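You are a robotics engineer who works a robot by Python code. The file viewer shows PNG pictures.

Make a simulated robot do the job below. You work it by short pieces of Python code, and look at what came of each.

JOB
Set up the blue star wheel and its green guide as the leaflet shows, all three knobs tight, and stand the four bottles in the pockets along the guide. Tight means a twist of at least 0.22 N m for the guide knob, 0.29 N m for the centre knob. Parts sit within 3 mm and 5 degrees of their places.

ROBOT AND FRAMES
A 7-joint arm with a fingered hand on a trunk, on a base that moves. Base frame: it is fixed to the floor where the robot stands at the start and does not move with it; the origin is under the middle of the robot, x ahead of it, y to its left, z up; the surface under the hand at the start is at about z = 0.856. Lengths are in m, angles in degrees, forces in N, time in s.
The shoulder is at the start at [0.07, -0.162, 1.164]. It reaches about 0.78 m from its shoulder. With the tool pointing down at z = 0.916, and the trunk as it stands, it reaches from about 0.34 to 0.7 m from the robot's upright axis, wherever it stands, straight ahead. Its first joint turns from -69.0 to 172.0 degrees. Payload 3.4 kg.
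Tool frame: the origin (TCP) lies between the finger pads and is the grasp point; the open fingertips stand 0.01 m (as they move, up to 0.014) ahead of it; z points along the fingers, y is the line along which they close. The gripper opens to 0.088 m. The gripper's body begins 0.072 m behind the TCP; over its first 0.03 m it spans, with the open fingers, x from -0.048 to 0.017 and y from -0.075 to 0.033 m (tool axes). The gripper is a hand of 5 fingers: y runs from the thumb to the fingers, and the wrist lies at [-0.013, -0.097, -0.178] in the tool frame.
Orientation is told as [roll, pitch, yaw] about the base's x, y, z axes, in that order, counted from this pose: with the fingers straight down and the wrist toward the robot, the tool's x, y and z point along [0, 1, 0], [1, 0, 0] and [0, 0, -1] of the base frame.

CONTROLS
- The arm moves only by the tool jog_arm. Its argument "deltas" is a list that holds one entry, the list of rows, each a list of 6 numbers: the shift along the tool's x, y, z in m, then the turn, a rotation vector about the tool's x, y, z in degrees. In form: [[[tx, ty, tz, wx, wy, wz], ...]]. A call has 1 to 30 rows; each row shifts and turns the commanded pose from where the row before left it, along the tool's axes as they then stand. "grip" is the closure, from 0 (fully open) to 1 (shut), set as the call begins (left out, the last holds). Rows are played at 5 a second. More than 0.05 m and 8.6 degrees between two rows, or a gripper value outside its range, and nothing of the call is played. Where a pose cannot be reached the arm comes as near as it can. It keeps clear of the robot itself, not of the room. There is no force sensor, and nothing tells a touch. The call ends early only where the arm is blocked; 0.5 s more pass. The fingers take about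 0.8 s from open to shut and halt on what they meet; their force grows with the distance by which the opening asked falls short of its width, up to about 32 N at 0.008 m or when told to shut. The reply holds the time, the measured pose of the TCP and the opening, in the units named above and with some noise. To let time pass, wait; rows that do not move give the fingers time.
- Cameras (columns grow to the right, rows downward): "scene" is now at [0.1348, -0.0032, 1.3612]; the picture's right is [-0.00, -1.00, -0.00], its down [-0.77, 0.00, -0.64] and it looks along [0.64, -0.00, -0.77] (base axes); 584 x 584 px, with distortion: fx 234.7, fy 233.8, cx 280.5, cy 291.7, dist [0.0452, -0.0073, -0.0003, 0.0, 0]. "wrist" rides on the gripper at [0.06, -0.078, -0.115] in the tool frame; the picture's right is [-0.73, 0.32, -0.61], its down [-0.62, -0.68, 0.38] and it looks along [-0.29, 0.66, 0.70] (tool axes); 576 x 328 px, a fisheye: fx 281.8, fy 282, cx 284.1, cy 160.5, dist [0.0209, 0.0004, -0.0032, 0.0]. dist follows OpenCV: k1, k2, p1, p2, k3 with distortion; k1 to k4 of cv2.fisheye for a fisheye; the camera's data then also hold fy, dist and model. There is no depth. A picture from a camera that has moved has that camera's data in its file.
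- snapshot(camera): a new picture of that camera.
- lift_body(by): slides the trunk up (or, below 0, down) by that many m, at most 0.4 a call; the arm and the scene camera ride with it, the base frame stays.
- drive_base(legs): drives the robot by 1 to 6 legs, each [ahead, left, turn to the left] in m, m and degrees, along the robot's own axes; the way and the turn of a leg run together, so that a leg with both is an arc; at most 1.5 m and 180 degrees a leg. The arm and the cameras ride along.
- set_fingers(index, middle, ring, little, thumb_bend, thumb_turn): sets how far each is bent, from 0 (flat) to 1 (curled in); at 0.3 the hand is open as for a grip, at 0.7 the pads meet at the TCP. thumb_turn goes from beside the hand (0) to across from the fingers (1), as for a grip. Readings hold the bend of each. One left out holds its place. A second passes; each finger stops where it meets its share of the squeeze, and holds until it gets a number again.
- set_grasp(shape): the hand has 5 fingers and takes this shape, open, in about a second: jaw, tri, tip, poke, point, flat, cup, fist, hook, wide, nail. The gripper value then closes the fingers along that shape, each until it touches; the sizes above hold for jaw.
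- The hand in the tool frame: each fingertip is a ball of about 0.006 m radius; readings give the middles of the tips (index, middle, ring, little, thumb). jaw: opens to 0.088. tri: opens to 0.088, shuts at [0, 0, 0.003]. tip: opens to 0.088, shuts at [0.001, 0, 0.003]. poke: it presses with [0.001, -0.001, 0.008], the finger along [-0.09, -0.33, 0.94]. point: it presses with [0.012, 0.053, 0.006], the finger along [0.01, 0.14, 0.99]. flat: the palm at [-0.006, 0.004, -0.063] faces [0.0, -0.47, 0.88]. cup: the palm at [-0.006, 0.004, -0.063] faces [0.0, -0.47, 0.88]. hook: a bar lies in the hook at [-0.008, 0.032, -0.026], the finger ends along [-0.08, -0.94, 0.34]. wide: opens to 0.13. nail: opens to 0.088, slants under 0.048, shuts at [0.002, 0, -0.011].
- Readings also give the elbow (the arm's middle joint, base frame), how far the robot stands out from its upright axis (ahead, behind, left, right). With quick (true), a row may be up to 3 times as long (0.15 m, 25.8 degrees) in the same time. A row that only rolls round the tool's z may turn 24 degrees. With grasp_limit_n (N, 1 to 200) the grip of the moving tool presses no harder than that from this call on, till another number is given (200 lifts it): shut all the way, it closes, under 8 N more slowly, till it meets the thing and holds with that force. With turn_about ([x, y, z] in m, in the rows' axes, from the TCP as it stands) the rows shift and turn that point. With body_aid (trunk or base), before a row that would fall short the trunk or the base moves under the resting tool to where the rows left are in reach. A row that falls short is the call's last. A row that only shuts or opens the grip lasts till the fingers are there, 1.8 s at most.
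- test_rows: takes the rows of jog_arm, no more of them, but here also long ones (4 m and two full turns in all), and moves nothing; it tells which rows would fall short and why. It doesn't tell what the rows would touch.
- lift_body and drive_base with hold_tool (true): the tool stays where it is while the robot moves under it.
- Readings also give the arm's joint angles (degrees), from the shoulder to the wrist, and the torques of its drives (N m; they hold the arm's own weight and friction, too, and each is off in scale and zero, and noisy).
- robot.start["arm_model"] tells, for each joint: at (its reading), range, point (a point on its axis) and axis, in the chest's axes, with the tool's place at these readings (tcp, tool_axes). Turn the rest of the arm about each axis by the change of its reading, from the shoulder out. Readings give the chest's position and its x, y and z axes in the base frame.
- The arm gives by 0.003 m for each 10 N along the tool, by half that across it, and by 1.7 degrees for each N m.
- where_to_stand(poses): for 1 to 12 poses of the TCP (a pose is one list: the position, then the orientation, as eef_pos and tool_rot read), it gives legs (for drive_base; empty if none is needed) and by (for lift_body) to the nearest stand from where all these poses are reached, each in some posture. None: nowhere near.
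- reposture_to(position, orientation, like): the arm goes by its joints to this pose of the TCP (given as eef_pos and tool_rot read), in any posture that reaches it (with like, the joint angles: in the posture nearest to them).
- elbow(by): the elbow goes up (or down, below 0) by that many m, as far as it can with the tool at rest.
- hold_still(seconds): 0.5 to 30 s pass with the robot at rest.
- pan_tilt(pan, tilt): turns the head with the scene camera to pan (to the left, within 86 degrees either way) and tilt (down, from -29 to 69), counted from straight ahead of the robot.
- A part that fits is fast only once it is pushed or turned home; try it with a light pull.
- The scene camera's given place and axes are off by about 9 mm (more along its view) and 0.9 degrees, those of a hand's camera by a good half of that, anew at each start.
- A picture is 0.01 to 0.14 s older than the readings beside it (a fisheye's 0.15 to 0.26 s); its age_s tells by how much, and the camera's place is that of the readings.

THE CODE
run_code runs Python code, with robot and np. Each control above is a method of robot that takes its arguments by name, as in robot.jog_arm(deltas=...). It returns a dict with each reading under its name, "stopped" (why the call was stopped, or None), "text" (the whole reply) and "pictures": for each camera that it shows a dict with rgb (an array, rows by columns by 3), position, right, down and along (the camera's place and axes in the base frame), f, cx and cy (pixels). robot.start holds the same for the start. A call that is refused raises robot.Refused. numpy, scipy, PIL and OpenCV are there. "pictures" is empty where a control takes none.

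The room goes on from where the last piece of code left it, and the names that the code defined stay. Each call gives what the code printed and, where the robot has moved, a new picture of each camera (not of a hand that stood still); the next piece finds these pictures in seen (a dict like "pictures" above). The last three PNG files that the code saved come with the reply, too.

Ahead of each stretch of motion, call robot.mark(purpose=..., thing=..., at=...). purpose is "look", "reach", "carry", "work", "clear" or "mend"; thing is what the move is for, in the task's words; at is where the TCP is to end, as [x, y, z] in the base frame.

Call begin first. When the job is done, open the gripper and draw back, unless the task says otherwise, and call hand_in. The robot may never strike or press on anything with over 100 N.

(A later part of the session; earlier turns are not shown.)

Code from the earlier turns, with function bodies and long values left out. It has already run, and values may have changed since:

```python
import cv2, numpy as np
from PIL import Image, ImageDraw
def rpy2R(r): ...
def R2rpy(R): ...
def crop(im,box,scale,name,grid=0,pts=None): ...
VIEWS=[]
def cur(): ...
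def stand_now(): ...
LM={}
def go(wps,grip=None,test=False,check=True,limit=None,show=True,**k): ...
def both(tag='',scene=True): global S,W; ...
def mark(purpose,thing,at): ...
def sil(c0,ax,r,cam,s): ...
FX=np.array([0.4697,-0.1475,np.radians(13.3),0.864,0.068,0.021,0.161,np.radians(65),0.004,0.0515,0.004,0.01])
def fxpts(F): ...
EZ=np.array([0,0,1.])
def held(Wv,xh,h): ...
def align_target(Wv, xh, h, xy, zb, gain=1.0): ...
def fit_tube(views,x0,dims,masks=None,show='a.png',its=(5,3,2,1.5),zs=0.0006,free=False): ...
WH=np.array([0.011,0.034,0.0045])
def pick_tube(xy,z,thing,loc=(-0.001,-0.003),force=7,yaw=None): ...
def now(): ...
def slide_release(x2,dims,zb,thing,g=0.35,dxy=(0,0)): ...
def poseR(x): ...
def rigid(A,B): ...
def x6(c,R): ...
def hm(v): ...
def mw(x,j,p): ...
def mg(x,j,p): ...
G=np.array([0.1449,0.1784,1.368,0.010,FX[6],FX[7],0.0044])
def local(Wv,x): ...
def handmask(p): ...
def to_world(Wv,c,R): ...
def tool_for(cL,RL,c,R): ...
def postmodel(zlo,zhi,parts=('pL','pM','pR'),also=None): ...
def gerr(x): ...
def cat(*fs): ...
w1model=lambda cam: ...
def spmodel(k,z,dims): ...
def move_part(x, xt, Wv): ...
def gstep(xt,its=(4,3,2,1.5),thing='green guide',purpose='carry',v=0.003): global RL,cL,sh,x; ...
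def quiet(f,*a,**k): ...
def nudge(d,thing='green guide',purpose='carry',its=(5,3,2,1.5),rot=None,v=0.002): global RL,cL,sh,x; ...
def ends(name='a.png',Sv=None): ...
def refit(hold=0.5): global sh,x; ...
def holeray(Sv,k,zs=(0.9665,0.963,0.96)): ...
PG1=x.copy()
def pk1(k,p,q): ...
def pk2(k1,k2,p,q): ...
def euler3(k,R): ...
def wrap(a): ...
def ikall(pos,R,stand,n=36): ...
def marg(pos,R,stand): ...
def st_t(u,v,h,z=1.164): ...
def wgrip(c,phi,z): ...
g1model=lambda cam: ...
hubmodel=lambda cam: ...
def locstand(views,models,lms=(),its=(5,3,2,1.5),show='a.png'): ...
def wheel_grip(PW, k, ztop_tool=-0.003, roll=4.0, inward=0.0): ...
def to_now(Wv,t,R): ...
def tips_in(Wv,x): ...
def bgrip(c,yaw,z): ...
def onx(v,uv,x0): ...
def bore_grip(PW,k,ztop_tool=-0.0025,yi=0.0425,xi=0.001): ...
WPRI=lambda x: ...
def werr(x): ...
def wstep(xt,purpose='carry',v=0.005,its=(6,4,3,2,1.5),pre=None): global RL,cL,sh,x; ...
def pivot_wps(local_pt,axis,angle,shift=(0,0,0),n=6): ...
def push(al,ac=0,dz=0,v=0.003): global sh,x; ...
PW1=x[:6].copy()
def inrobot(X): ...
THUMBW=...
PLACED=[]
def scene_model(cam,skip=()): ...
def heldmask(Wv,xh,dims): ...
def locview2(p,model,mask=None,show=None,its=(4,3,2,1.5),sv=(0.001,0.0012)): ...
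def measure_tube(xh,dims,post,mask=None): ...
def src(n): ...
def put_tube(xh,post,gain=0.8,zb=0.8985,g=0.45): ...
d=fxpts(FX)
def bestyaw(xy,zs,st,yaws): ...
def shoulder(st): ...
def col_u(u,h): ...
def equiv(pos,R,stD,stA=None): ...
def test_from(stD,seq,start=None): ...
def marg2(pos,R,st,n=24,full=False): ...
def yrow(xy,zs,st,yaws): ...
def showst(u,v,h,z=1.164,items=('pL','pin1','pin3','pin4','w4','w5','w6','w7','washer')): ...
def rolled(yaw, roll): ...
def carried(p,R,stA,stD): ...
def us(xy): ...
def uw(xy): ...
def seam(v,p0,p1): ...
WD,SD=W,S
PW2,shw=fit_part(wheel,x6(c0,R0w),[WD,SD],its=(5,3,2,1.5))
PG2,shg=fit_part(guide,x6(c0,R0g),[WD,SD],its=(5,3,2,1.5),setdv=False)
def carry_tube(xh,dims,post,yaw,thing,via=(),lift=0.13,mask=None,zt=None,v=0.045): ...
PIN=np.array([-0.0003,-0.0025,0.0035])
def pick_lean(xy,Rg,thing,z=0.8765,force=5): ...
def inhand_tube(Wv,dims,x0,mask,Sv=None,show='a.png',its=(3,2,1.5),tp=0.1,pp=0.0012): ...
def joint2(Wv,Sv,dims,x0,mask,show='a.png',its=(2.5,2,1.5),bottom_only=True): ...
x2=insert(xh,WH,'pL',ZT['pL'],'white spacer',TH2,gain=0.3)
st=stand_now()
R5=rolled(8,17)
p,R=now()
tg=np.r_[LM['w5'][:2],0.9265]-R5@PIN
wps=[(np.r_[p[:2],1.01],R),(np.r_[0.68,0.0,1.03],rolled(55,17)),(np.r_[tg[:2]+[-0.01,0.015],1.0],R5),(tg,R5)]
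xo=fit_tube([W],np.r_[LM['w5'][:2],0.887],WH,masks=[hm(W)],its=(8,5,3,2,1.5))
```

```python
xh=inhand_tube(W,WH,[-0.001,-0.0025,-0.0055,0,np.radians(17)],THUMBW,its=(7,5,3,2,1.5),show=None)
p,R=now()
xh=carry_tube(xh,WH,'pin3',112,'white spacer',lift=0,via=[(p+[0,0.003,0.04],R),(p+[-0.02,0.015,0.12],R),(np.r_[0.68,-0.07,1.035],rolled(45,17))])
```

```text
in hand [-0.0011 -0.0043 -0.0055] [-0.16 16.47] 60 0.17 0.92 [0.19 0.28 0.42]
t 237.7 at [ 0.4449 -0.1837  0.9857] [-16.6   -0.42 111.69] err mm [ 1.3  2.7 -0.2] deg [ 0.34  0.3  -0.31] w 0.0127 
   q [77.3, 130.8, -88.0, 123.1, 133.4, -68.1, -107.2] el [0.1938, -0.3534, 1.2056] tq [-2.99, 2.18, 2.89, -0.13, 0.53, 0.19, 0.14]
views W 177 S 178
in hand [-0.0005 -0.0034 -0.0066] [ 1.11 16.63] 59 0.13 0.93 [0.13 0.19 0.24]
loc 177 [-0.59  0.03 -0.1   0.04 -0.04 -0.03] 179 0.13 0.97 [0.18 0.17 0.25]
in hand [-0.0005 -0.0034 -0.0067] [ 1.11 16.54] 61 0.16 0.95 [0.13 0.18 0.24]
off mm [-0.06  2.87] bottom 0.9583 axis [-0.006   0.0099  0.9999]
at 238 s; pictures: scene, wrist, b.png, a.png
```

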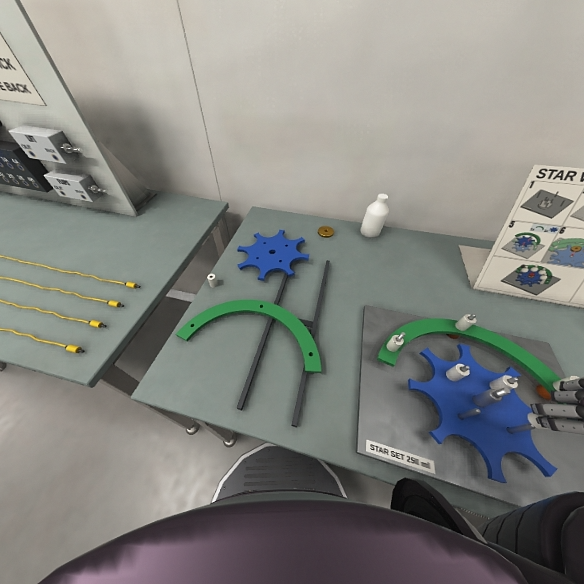

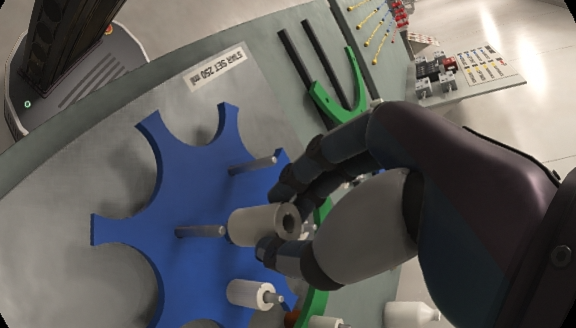

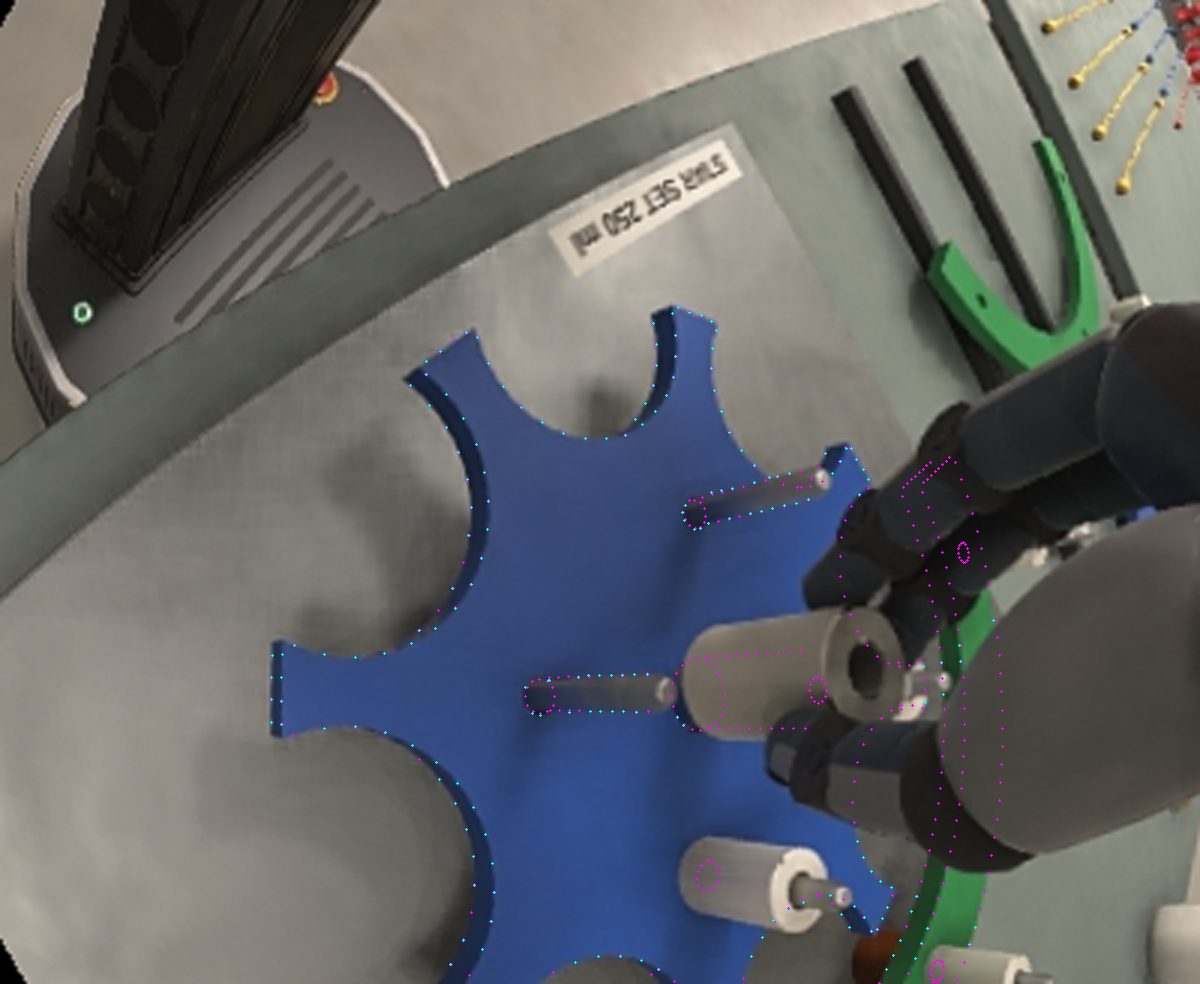

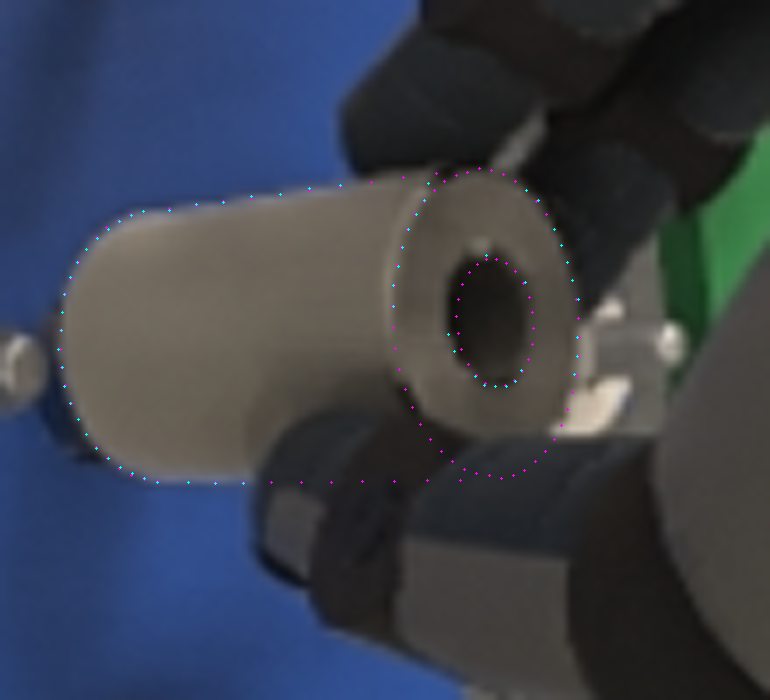

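```python
x2=put_tube(xh,'pin3',gain=0.5,zb=0.906)
```

```text
t 239.2 at [ 0.4447 -0.1876  0.9633] [-16.59  -0.41 111.64] err mm [-0.4 -0.9 -0.7] deg [-0.3  -0.17 -0.05] w 0.0132 
   q [77.9, 129.9, -93.0, 122.1, 131.7, -65.6, -110.0] el [0.1998, -0.3568, 1.204] tq [-2.84, 2.73, 3.02, 0.59, 0.51, 0.27, 0.13]
views W 179 S 180
in hand [ 0.0006 -0.0028 -0.0062] [ 0.06 15.67] 19 0.13 0.84 [0.26 0.34 0.45]
slip mm [1.  0.6 0.5] (array([ 0.4436, -0.1911,  0.969 ]), array([ 0.444 , -0.1907,  0.935 ]), array([-0.0127, -0.0116,  0.9999])) [ 0.4446 -0.1906]
grip 0.45 w 0.049 tips [[0.0072, 0.0295, 0.0028], [-0.0075, 0.0308, 0.0039], [-0.0204, -0.0063, -0.0477], [-0.0315, -0.0072, -0.0533], [0.0004, -0.0322, 0.0036]] bend [0.48, 0.47, 0.96, 0.97, 0.48, 1.0] None
views W 181 S 180
loc 181 [ 1.33  0.88 -0.48  0.05 -0.03  0.02] 119 0.14 0.99 [0.16 0.13 0.24]
tube [ 0.4433 -0.1918  0.9311] 77 0.17 0.97 [0.09 0.17 0.21]
at 241 s; pictures: scene, wrist, a.png, b.png
```

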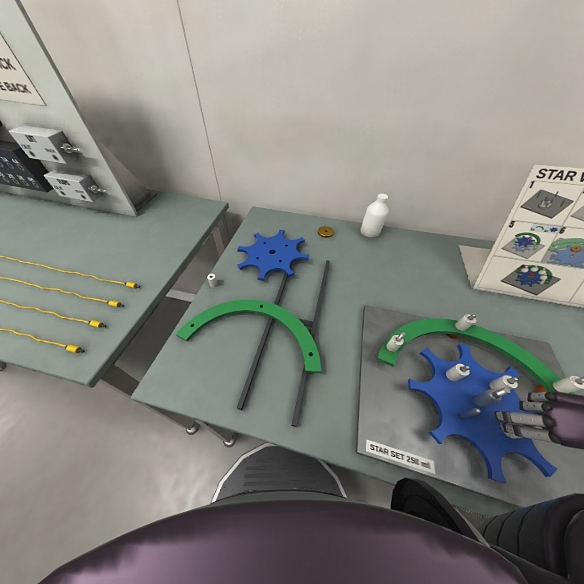

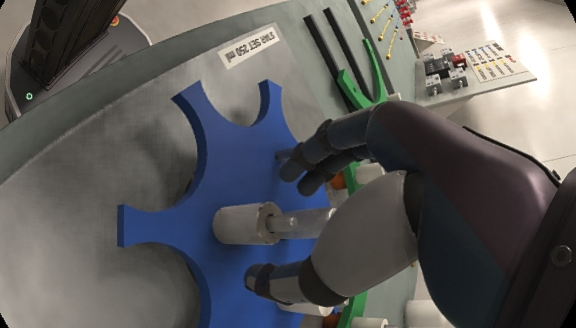

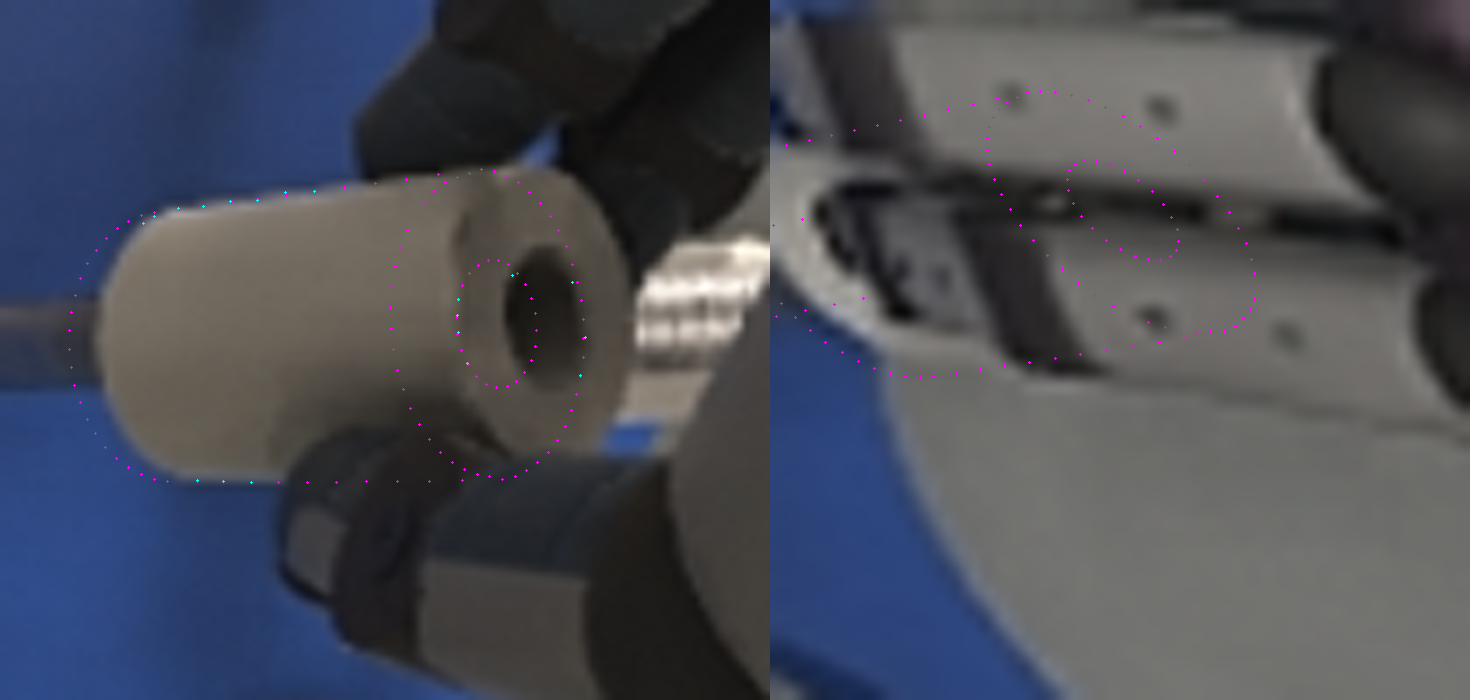

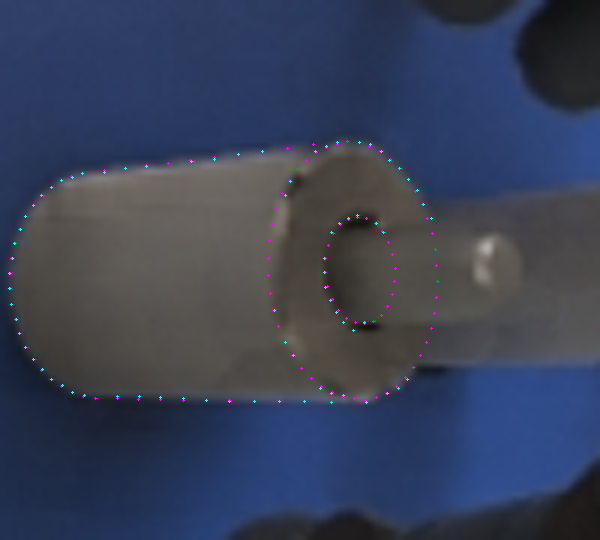

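```python
def insert(xh,dims,post,ztop,thing,mask,gain=0.7,depth=0.008):
    tg,Rg=align_target(W,xh,dims[1],fxpts(FX)[post],ztop-depth,gain)
    mark('carry',thing,tg)
    go([(tg+[0,0,depth+0.007],Rg),(tg,Rg)],v=0.008,vend=0.004,blend=0.004); both('ins_'+post)
    x2=inhand_tube(W,dims,xh,mask,S,its=(9,6,4,3,2,1.5)); print('slip mm',((x2-xh)[:3]*1000).round(1),held(W,x2,dims[1]),fxpts(FX)[post]); return x2
TILT0=np.zeros(2)
p,R=now(); tg=np.r_[LM['w4'][:2],0.93]; R4=rpy2R((0,0,80))
wps=[(np.r_[p[:2],1.01],R),(np.r_[0.50,0.10,1.02],(0,0,92)),(np.r_[tg[:2],0.99],R4),(tg,R4)]
go(wps+[(tg-[0,0,0.05],R4)],test=True,v=0.045)
mark('reach','white spacer',tg); go(wps,v=0.045); both('w4 hover')
xo=fit_tube([W],np.r_[LM['w4'][:2],0.887],WH,masks=[hm(W)],its=(8,5,3,2,1.5))
```

```text
22 rows: every row is in reach
t 246.8 at [0.488  0.4918 0.9306] [-0.3  -0.15 80.56] err mm [-2.7  0.5  0.6] deg [ 0.1  -0.32  0.56] w 0.0487 
   q [79.7, -1.4, -83.8, 62.2, 68.5, -54.7, 15.1] el [0.47, 0.133, 1.112] tq [13.85, -0.68, 2.75, 1.69, -0.21, 0.53, 0.14]
views W 182 S 183
tube [0.4882 0.4893 0.8865] 91 0.12 0.98 [0.16 0.13 0.36]
at 247 s; pictures: scene, wrist, a.png
```

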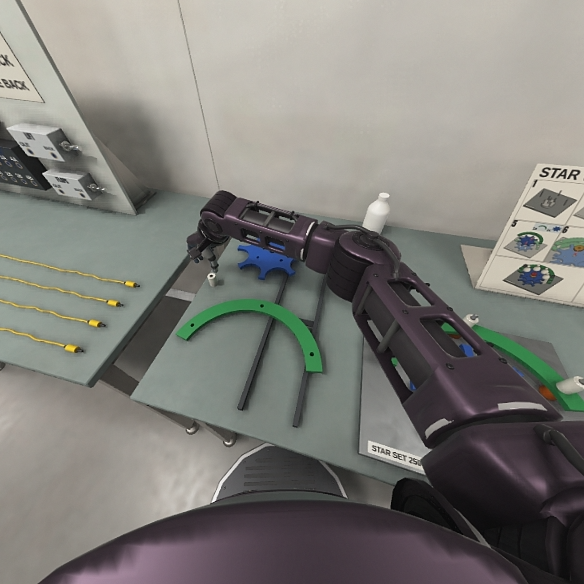

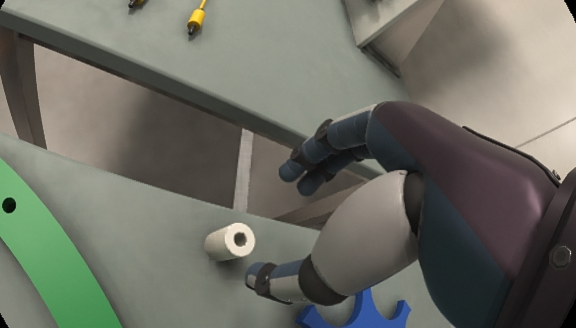

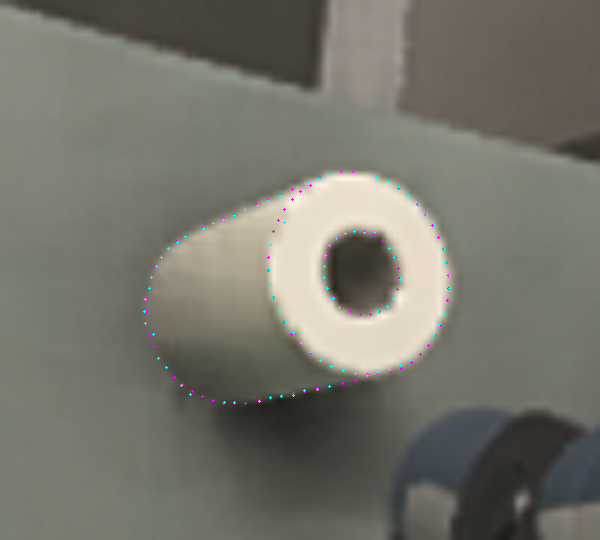

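```python
pick_tube(xo[:2],0.8802,'white spacer',loc=(-0.0005,-0.002),force=5)
xh=inhand_tube(W,WH,[-0.0005,-0.0025,-0.007,0,0],THUMBW,its=(7,5,3,2,1.5))
```

```text
t 248.0 at [0.4887 0.4913 0.8812] [ 0.22  0.26 80.48] err mm [ 0.7 -0.1  1. ] deg [-0.22  0.26 -0.08] w 0.0487 
   q [74.3, -2.5, -85.0, 58.1, 66.3, -50.3, 12.7] el [0.4587, 0.1347, 1.0825] tq [12.98, -2.14, 2.64, 1.47, -0.17, 0.68, 0.09]
views W 184 S 183
grip 1.0 w 0.0143 tips [[0.0072, 0.0116, 0.002], [-0.0072, 0.0111, 0.0041], [-0.0212, -0.0066, -0.048], [-0.03, -0.0074, -0.0529], [-0.0001, -0.0168, 0.0021]] bend [0.65, 0.65, 0.96, 0.97, 0.61, 1.0] None
views W 185 S 183
in hand [-0.0001 -0.0041 -0.0066] [ 0.2  -1.15] 60 0.12 1.0 [0.15 0.19 0.29]
at 250 s; pictures: scene, wrist, a.png
```

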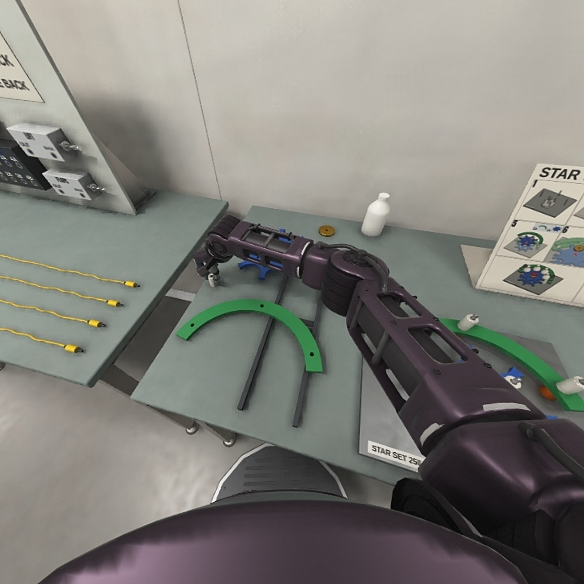

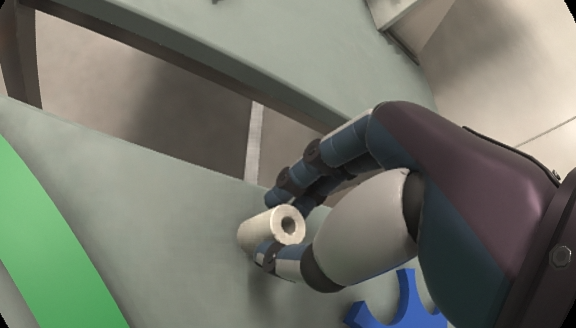

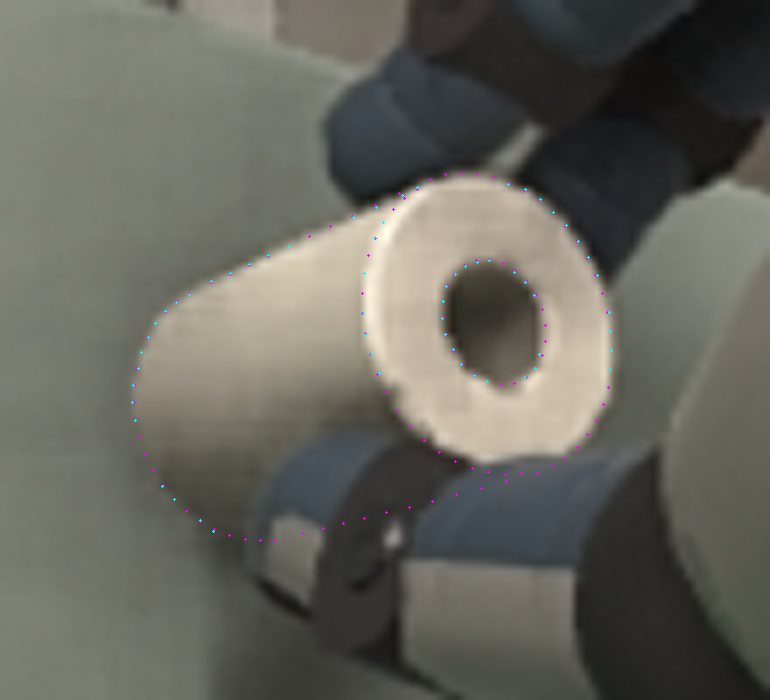

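```python
xh=carry_tube(xh,WH,'pin4',108,'white spacer',lift=0.09,via=[(np.r_[0.50,0.12,1.035],(0,0,92))])
```

```text
t 254.9 at [ 0.4225 -0.1173  0.9814] [ -0.3   -0.29 107.7 ] err mm [-4.2 -2.  -3.5] deg [ 0.37 -0.19 -0.3 ] w 0.013 
   q [72.9, 120.3, -82.5, 132.4, 128.2, -66.1, -77.0] el [0.2533, -0.3513, 1.2134] tq [-1.03, 2.75, 2.4, -0.11, 0.51, 0.22, 0.03]
views W 186 S 187
in hand [-0.0018 -0.0031 -0.0073] [0.78 3.28] 49 0.15 0.98 [0.19 0.24 0.34]
loc 186 [-0.32  0.88  0.25 -0.01  0.   -0.06] 81 0.16 0.95 [0.23 0.23 0.29]
in hand [-0.0019 -0.0029 -0.0071] [0.86 3.41] 44 0.15 0.95 [0.21 0.24 0.36]
off mm [-4.75 -0.41] bottom 0.9548 axis [0.0487 0.0261 0.9985]
at 255 s; pictures: scene, wrist, b.png, a.png
```

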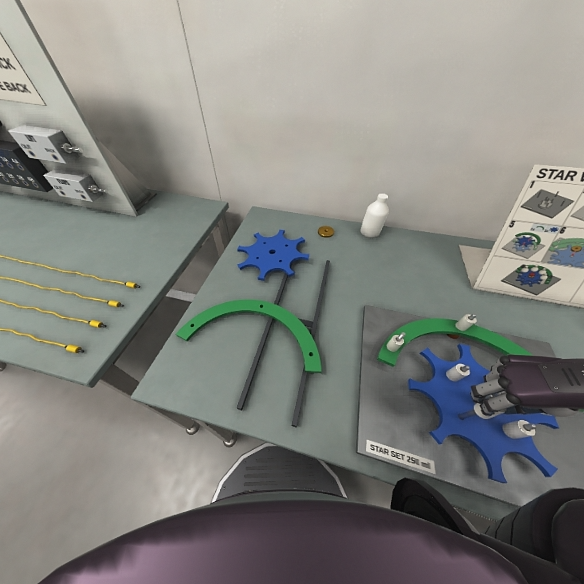

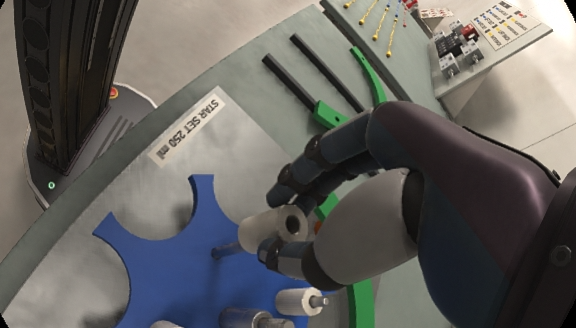

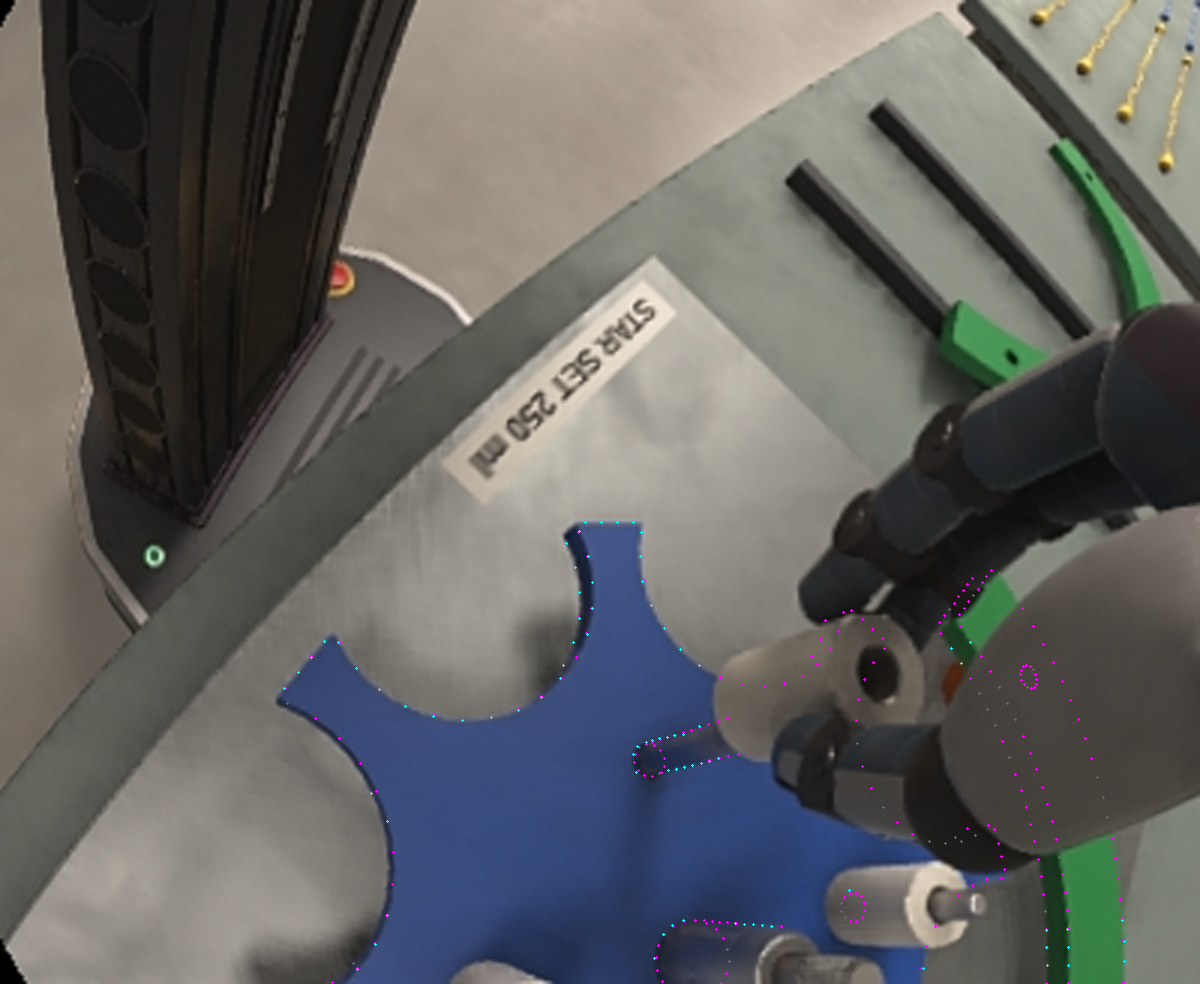

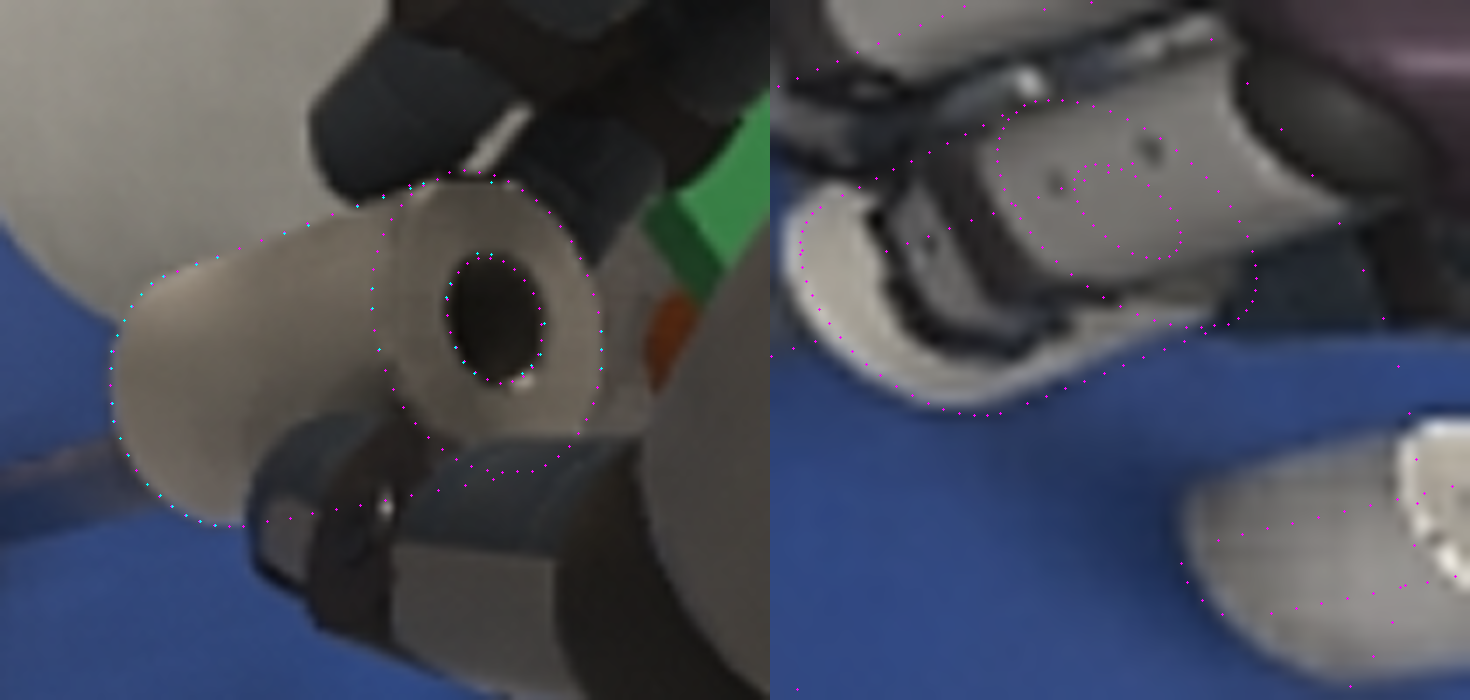

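```python
x2=put_tube(xh,'pin4',gain=0.7,zb=0.908)
```

```text
t 256.4 at [ 0.4259 -0.1175  0.9638] [ -2.35  -0.79 107.83] err mm [-0.5 -0.1  0.7] deg [0.05 0.15 0.11] w 0.013 
   q [73.0, 120.1, -87.0, 132.0, 126.5, -62.0, -80.8] el [0.256, -0.3544, 1.2079] tq [-0.93, 2.52, 2.44, 0.02, 0.48, 0.32, 0.03]
views W 188 S 189
in hand [-0.0016 -0.0031 -0.0067] [0.24 4.95] 50 0.16 1.0 [0.21 0.26 0.39]
slip mm [ 0.2 -0.2  0.4] (array([ 0.4281, -0.1202,  0.9705]), array([ 0.4266, -0.1203,  0.9366]), array([0.0462, 0.0047, 0.9989])) [ 0.428  -0.1192]
grip 0.45 w 0.0491 tips [[0.0081, 0.0297, 0.0031], [-0.008, 0.0308, 0.0028], [-0.0208, -0.0059, -0.0469], [-0.0314, -0.0078, -0.0536], [-0.0001, -0.0325, 0.0031]] bend [0.49, 0.48, 0.95, 0.97, 0.47, 1.0] None
views W 190 S 189
Traceback (most recent call last):
  File "code85", line 13, in m
    q=cal(p,dv=x); return (*model(q['position']),q)
                            ~~~~~^^^^^^^^^^^^^^^
  File "code85", line 7, in scene_model
    return cat(*fs)(cam)
           ~~~~~~~~^^^^^
  File "code46", line 4, in f
    L=[g(cam) for g in fs]; return np.vstack([l[0] for l in L]),np.vstack([l[1] for l in L]),np.concatenate([l[2] for l in L])
       ~^^^^^
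  File "code45", line 13, in f
    return np.vstack(Ps),np.vstack(Ts),np.concatenate(Vs)
           ~~~~~~~~~^^^^
ValueError: need at least one array to concatenate
at 259 s; pictures: scene, wrist, a.png
```

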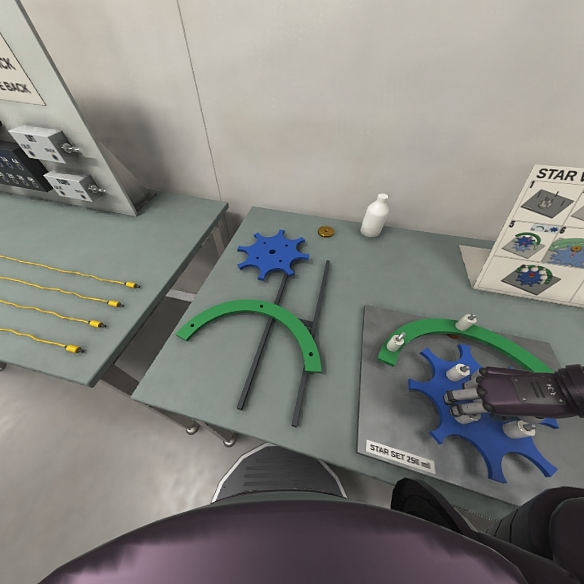

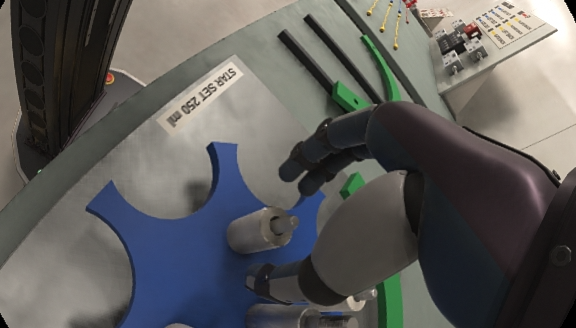

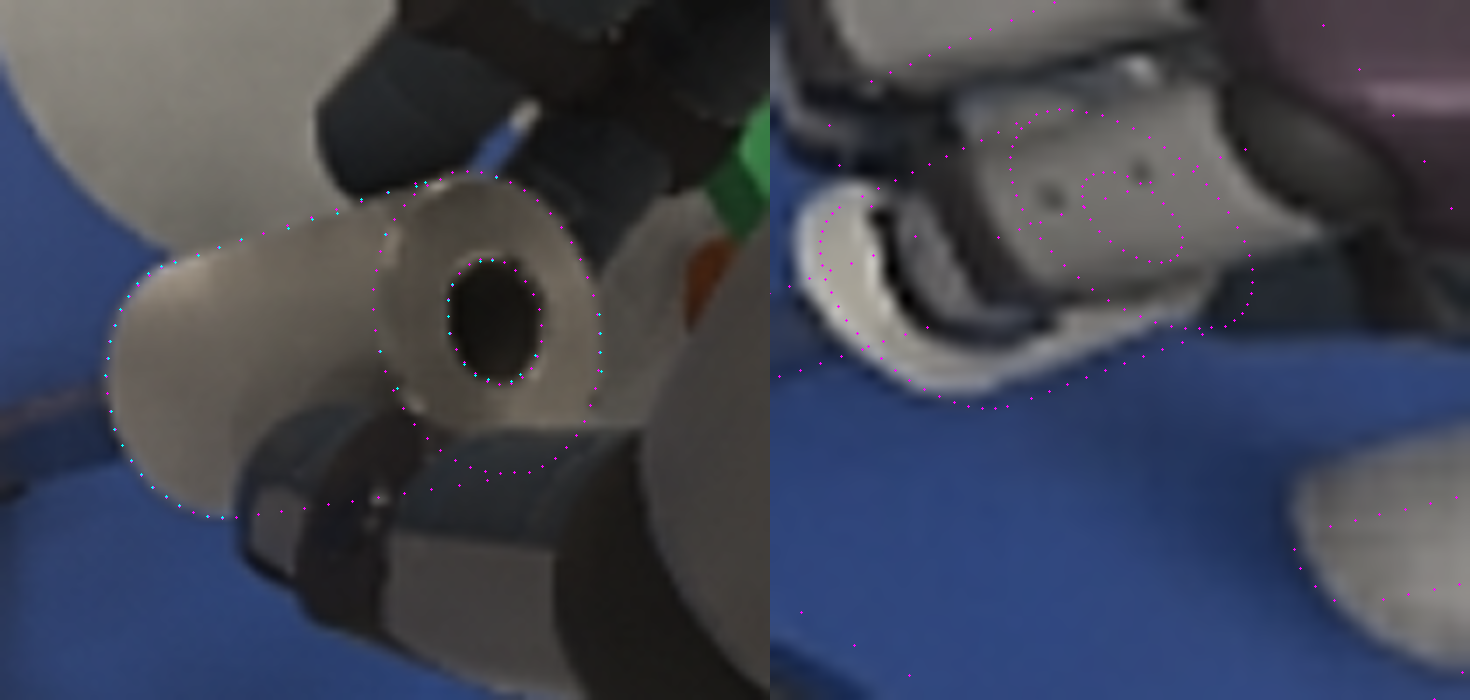

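```python
def scene_model(cam,skip=()):
    fs=[g1model,w1model]+[spmodel(k,0.9308,WH) for k in PLACED]
    fs.append(lambda cam:(lambda P,T:(P,T,np.ones(len(P),bool)))(*sil(np.r_[FX[:2],0],EZ,FX[11],cam,np.linspace(0.90,0.935,10))))
    return cat(*fs)(cam)
locview2(W,cat(g1model,w1model)); fit_tube([W],np.r_[d['pin4'],0.9305],WH,zs=0.003,show=None)
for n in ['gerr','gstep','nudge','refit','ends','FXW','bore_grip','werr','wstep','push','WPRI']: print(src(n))
print([(v['id'],v['tag']) for v in VIEWS if v['cam']=='wrist'][18:70])
print(G,PG1,PW1,PG2,PW2)
```

```text
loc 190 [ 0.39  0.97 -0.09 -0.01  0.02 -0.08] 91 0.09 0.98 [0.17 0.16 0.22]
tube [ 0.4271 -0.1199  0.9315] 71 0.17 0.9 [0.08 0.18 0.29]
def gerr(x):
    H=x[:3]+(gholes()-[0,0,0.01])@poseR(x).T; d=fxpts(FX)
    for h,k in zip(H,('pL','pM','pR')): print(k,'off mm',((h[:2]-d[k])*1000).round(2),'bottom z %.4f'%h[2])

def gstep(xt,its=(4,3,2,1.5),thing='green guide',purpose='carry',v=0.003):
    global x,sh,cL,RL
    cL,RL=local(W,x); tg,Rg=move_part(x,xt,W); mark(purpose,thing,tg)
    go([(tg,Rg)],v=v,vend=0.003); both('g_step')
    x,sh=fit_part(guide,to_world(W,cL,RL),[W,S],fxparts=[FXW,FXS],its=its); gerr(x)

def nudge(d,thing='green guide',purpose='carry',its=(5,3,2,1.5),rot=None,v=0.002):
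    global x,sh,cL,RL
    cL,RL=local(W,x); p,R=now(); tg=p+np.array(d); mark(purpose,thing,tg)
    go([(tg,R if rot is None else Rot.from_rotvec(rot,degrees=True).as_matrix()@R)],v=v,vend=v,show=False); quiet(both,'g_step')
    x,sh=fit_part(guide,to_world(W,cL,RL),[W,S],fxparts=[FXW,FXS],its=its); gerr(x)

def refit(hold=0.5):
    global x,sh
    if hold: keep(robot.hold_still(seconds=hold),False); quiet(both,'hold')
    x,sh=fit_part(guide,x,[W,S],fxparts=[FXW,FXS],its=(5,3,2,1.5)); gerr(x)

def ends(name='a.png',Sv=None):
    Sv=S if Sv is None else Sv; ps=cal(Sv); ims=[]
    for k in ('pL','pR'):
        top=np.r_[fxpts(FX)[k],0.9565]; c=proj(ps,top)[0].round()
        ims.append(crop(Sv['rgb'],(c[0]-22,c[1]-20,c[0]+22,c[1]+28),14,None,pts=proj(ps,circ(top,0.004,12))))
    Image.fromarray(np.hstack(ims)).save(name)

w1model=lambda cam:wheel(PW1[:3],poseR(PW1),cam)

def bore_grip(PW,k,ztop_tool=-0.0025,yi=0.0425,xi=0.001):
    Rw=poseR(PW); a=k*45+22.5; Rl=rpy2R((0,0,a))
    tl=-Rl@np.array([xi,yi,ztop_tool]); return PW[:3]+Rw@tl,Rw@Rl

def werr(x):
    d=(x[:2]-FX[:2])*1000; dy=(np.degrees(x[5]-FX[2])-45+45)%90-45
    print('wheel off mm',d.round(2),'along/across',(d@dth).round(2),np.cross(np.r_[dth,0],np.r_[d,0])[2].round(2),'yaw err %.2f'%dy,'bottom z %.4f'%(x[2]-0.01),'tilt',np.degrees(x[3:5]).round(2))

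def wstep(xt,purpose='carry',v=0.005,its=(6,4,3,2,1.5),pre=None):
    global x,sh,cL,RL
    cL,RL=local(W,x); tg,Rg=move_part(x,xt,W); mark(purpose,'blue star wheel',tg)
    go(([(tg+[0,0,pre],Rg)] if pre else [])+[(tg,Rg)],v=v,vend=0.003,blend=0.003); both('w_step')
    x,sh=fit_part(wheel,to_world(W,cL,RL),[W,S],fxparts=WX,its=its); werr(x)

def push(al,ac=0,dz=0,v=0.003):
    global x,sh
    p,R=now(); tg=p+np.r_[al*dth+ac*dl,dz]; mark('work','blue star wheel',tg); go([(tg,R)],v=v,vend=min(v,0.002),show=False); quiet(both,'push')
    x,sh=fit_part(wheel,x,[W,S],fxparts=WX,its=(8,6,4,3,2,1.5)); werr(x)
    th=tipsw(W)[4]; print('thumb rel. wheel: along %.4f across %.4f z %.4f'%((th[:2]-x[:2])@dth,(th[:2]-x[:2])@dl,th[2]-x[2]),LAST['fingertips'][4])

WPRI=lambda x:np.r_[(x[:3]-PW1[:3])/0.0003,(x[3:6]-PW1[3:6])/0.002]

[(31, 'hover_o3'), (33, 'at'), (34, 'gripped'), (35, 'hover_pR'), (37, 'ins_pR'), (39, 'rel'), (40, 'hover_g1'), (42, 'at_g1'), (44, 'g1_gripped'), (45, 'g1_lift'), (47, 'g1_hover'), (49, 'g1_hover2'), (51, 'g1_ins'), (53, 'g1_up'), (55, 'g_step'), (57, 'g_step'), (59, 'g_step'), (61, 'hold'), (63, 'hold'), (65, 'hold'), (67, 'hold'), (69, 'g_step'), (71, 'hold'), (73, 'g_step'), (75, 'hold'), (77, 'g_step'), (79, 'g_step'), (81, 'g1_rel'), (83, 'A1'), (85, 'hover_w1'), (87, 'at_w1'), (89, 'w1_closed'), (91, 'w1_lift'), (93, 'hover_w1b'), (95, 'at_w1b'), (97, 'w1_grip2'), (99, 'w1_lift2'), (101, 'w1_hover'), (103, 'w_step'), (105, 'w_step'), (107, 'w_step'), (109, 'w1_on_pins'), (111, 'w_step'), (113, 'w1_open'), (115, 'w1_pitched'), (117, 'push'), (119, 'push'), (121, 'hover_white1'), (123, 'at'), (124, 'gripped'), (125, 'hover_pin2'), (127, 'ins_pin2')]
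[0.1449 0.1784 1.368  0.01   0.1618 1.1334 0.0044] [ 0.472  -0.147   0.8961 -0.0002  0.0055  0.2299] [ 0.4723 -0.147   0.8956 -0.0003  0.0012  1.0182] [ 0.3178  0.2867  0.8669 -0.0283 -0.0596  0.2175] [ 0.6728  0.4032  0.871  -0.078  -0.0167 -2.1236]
at 259 s; pictures: none, as the robot has not moved
```

```python
ims=[VIEWS[i]['rgb'] for i in (40,42,44,45,47,79)]
Image.fromarray(np.vstack([np.hstack(ims[0:2]),np.hstack(ims[2:4]),np.hstack(ims[4:6])])).save('a.png')
for i in (40,42,44,45,47,53,79,81):
    r=VIEWS[i]['r']; print(i,VIEWS[i]['tag'],r['eef_pos'],r['tool_rot'],r['grip_width'],r['fingertips'][0],r['fingertips'][1],r['fingertips'][4])
print('in-hand at 79',local(VIEWS[79],PG1)[0], x6(*local(VIEWS[79],PG1)))
print(tips_in(VIEWS[79],PG1))
crop(SD['rgb'],(130,330,330,470),6,'b.png')
```

```text
40 hover_g1 [0.6392, -0.5371, 0.925] [0.3, 0.3, 13.4] 0.0593 [0.0074, 0.0338, 0.0038] [-0.0075, 0.0352, 0.0044] [-0.0005, -0.0359, 0.0028]
42 at_g1 [0.6374, -0.5381, 0.8721] [-0.2, -0.2, 12.8] 0.0593 [0.0074, 0.0338, 0.0038] [-0.0075, 0.0352, 0.0044] [-0.0005, -0.0359, 0.0028]
44 g1_gripped [0.6374, -0.5382, 0.872] [-0.2, -0.2, 12.8] 0.0273 [0.007, 0.0169, 0.0035] [-0.0067, 0.0165, 0.003] [0.0002, -0.0231, 0.0023]
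45 g1_lift [0.6374, -0.5374, 0.8996] [-0.2, -0.3, 12.8] 0.0231 [0.007, 0.0169, 0.0035] [-0.0082, 0.0168, 0.0033] [0.0011, -0.0214, 0.0028]
47 g1_hover [0.6335, -0.1087, 0.9741] [-0.9, 1.1, 13.7] 0.0224 [0.0055, 0.0173, 0.0033] [-0.0082, 0.0168, 0.0033] [-0.0001, -0.0224, 0.0025]
53 g1_up [0.631, -0.109, 0.9688] [-0.5, 0.8, 13.9] 0.0223 [0.0056, 0.0169, 0.0027] [-0.0078, 0.0158, 0.0032] [0.0, -0.0222, 0.0023]
79 g_step [0.6333, -0.1078, 0.8968] [0.7, 0.6, 13.4] 0.0214 [0.0071, 0.0161, 0.0043] [-0.0078, 0.0158, 0.0032] [-0.0004, -0.0218, 0.0012]
81 g1_rel [0.6313, -0.109, 0.8948] [0.8, 0.8, 13.2] 0.0595 [0.0076, 0.0367, 0.0034] [-0.0081, 0.0374, 0.0038] [0.0001, -0.0368, 0.0013]
in-hand at 79 [ 0.001  -0.1652  0.0024] [ 0.001  -0.1652  0.0024  1.1837  2.8969  0.7915]
[[ 0.1813  0.0067 -0.0027]
 [ 0.181  -0.0082 -0.0017]
 [ 0.1636 -0.0222  0.0563]
 [ 0.1602 -0.0323  0.0604]
 [ 0.1434 -0.001   0.0005]]
at 259 s; pictures: a.png, b.png
```

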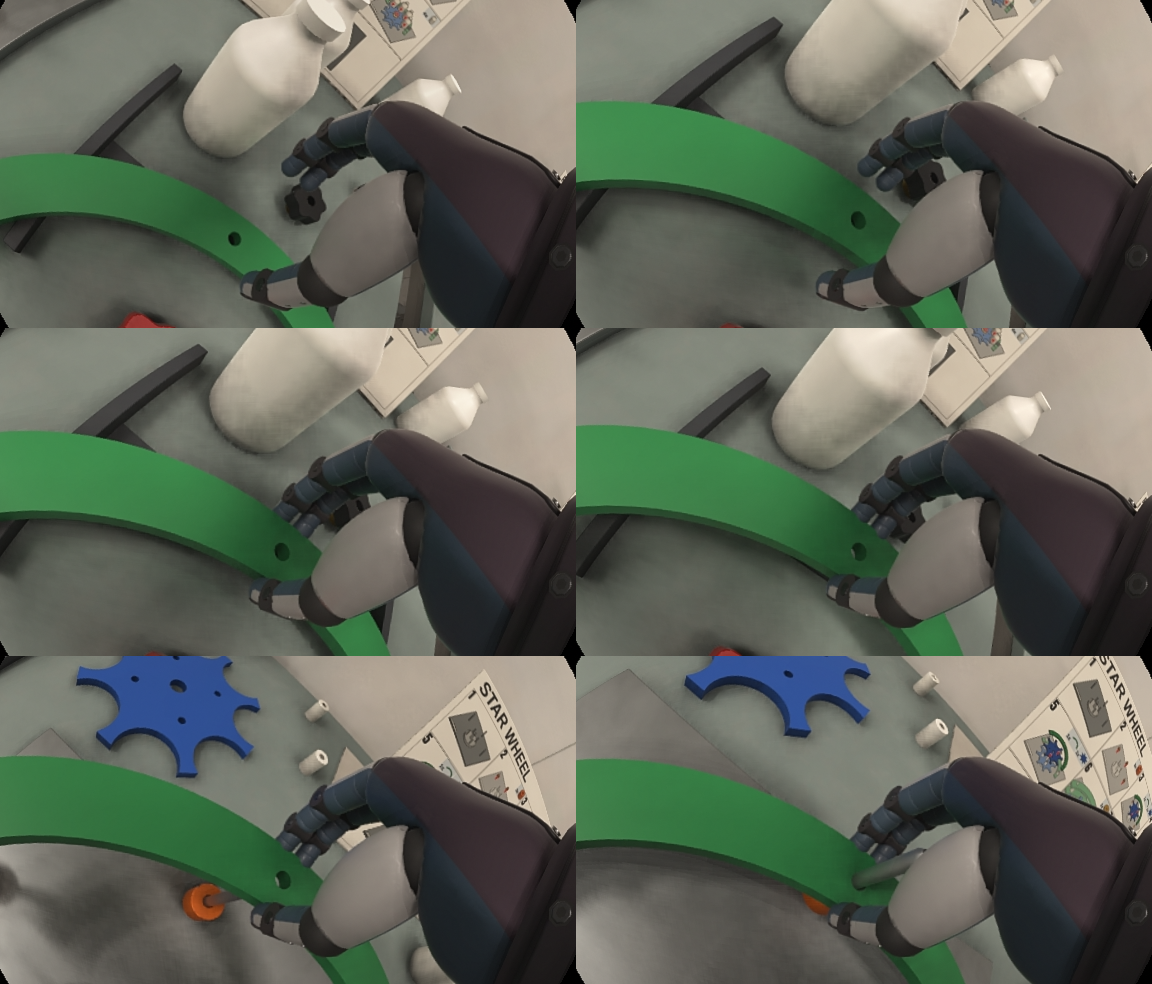

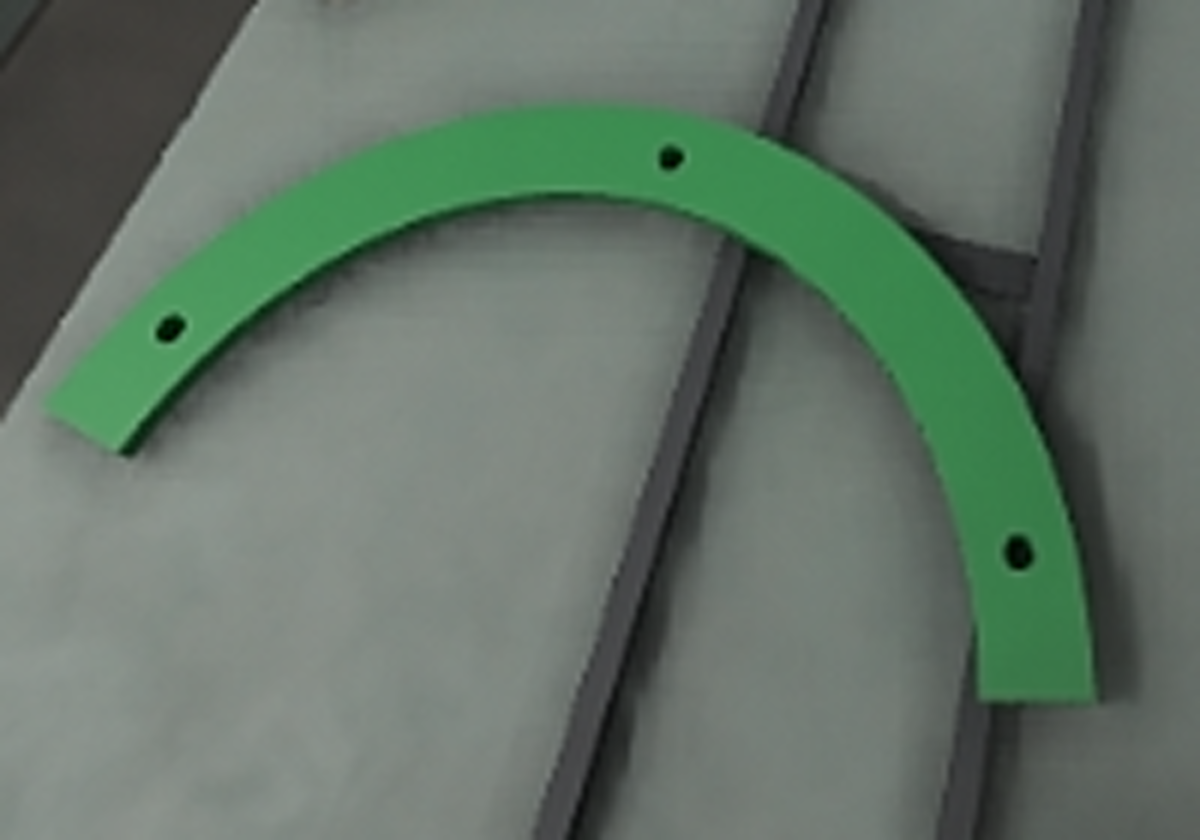

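```python
def guide_grip(PG,r=0.1647,z=-0.0015):
    Rg=poseR(PG); return PG[:3]+Rg@np.array([r,0,z]),Rg@rpy2R((0,0,0))
tg,Rg=guide_grip(PG2); st=stand_now(); print(tg,R2rpy(Rg))
print('pick',[marg2(tg+[0,0,z],Rg,st) for z in (0,0.05,0.11)],'place',[marg2(np.r_[0.6325,-0.109,z],(0,0,13.1),st) for z in (0.935,0.98)])
p,R=now(); hv=tg+[0,0,0.05]
wps=[(np.r_[p[:2],1.005],R),(np.r_[0.50,0.10,1.01],(0,0,55)),(tg+[0,0,0.09],Rg),(hv,Rg)]
go(wps+[(tg,Rg)],test=True,v=0.045)
print(test_from(st,[wps[0],wps[1],wps[2],(tg,Rg),(tg+[0,0,0.11],(0,0,13)),(np.r_[0.6325,-0.109,0.985],(0,0,13.1)),(np.r_[0.6325,-0.109,0.935],(0,0,13.1))]))
```

```text
[0.4784 0.3223 0.874 ] [-2.3237 -2.9816 12.5247]
pick [8, 11, 14] place [23, 22]
20 rows: every row is in reach
every row is in reach
fingertips at the last pose, as now bent (base frame): [[0.661, -0.092, 0.933], [0.666, -0.107, 0.933], [0.633, -0.128, 0.983], [0.633, -0.138, 0.989], [0.603, -0.114, 0.932]]
at 259 s; pictures: scene, wrist
```

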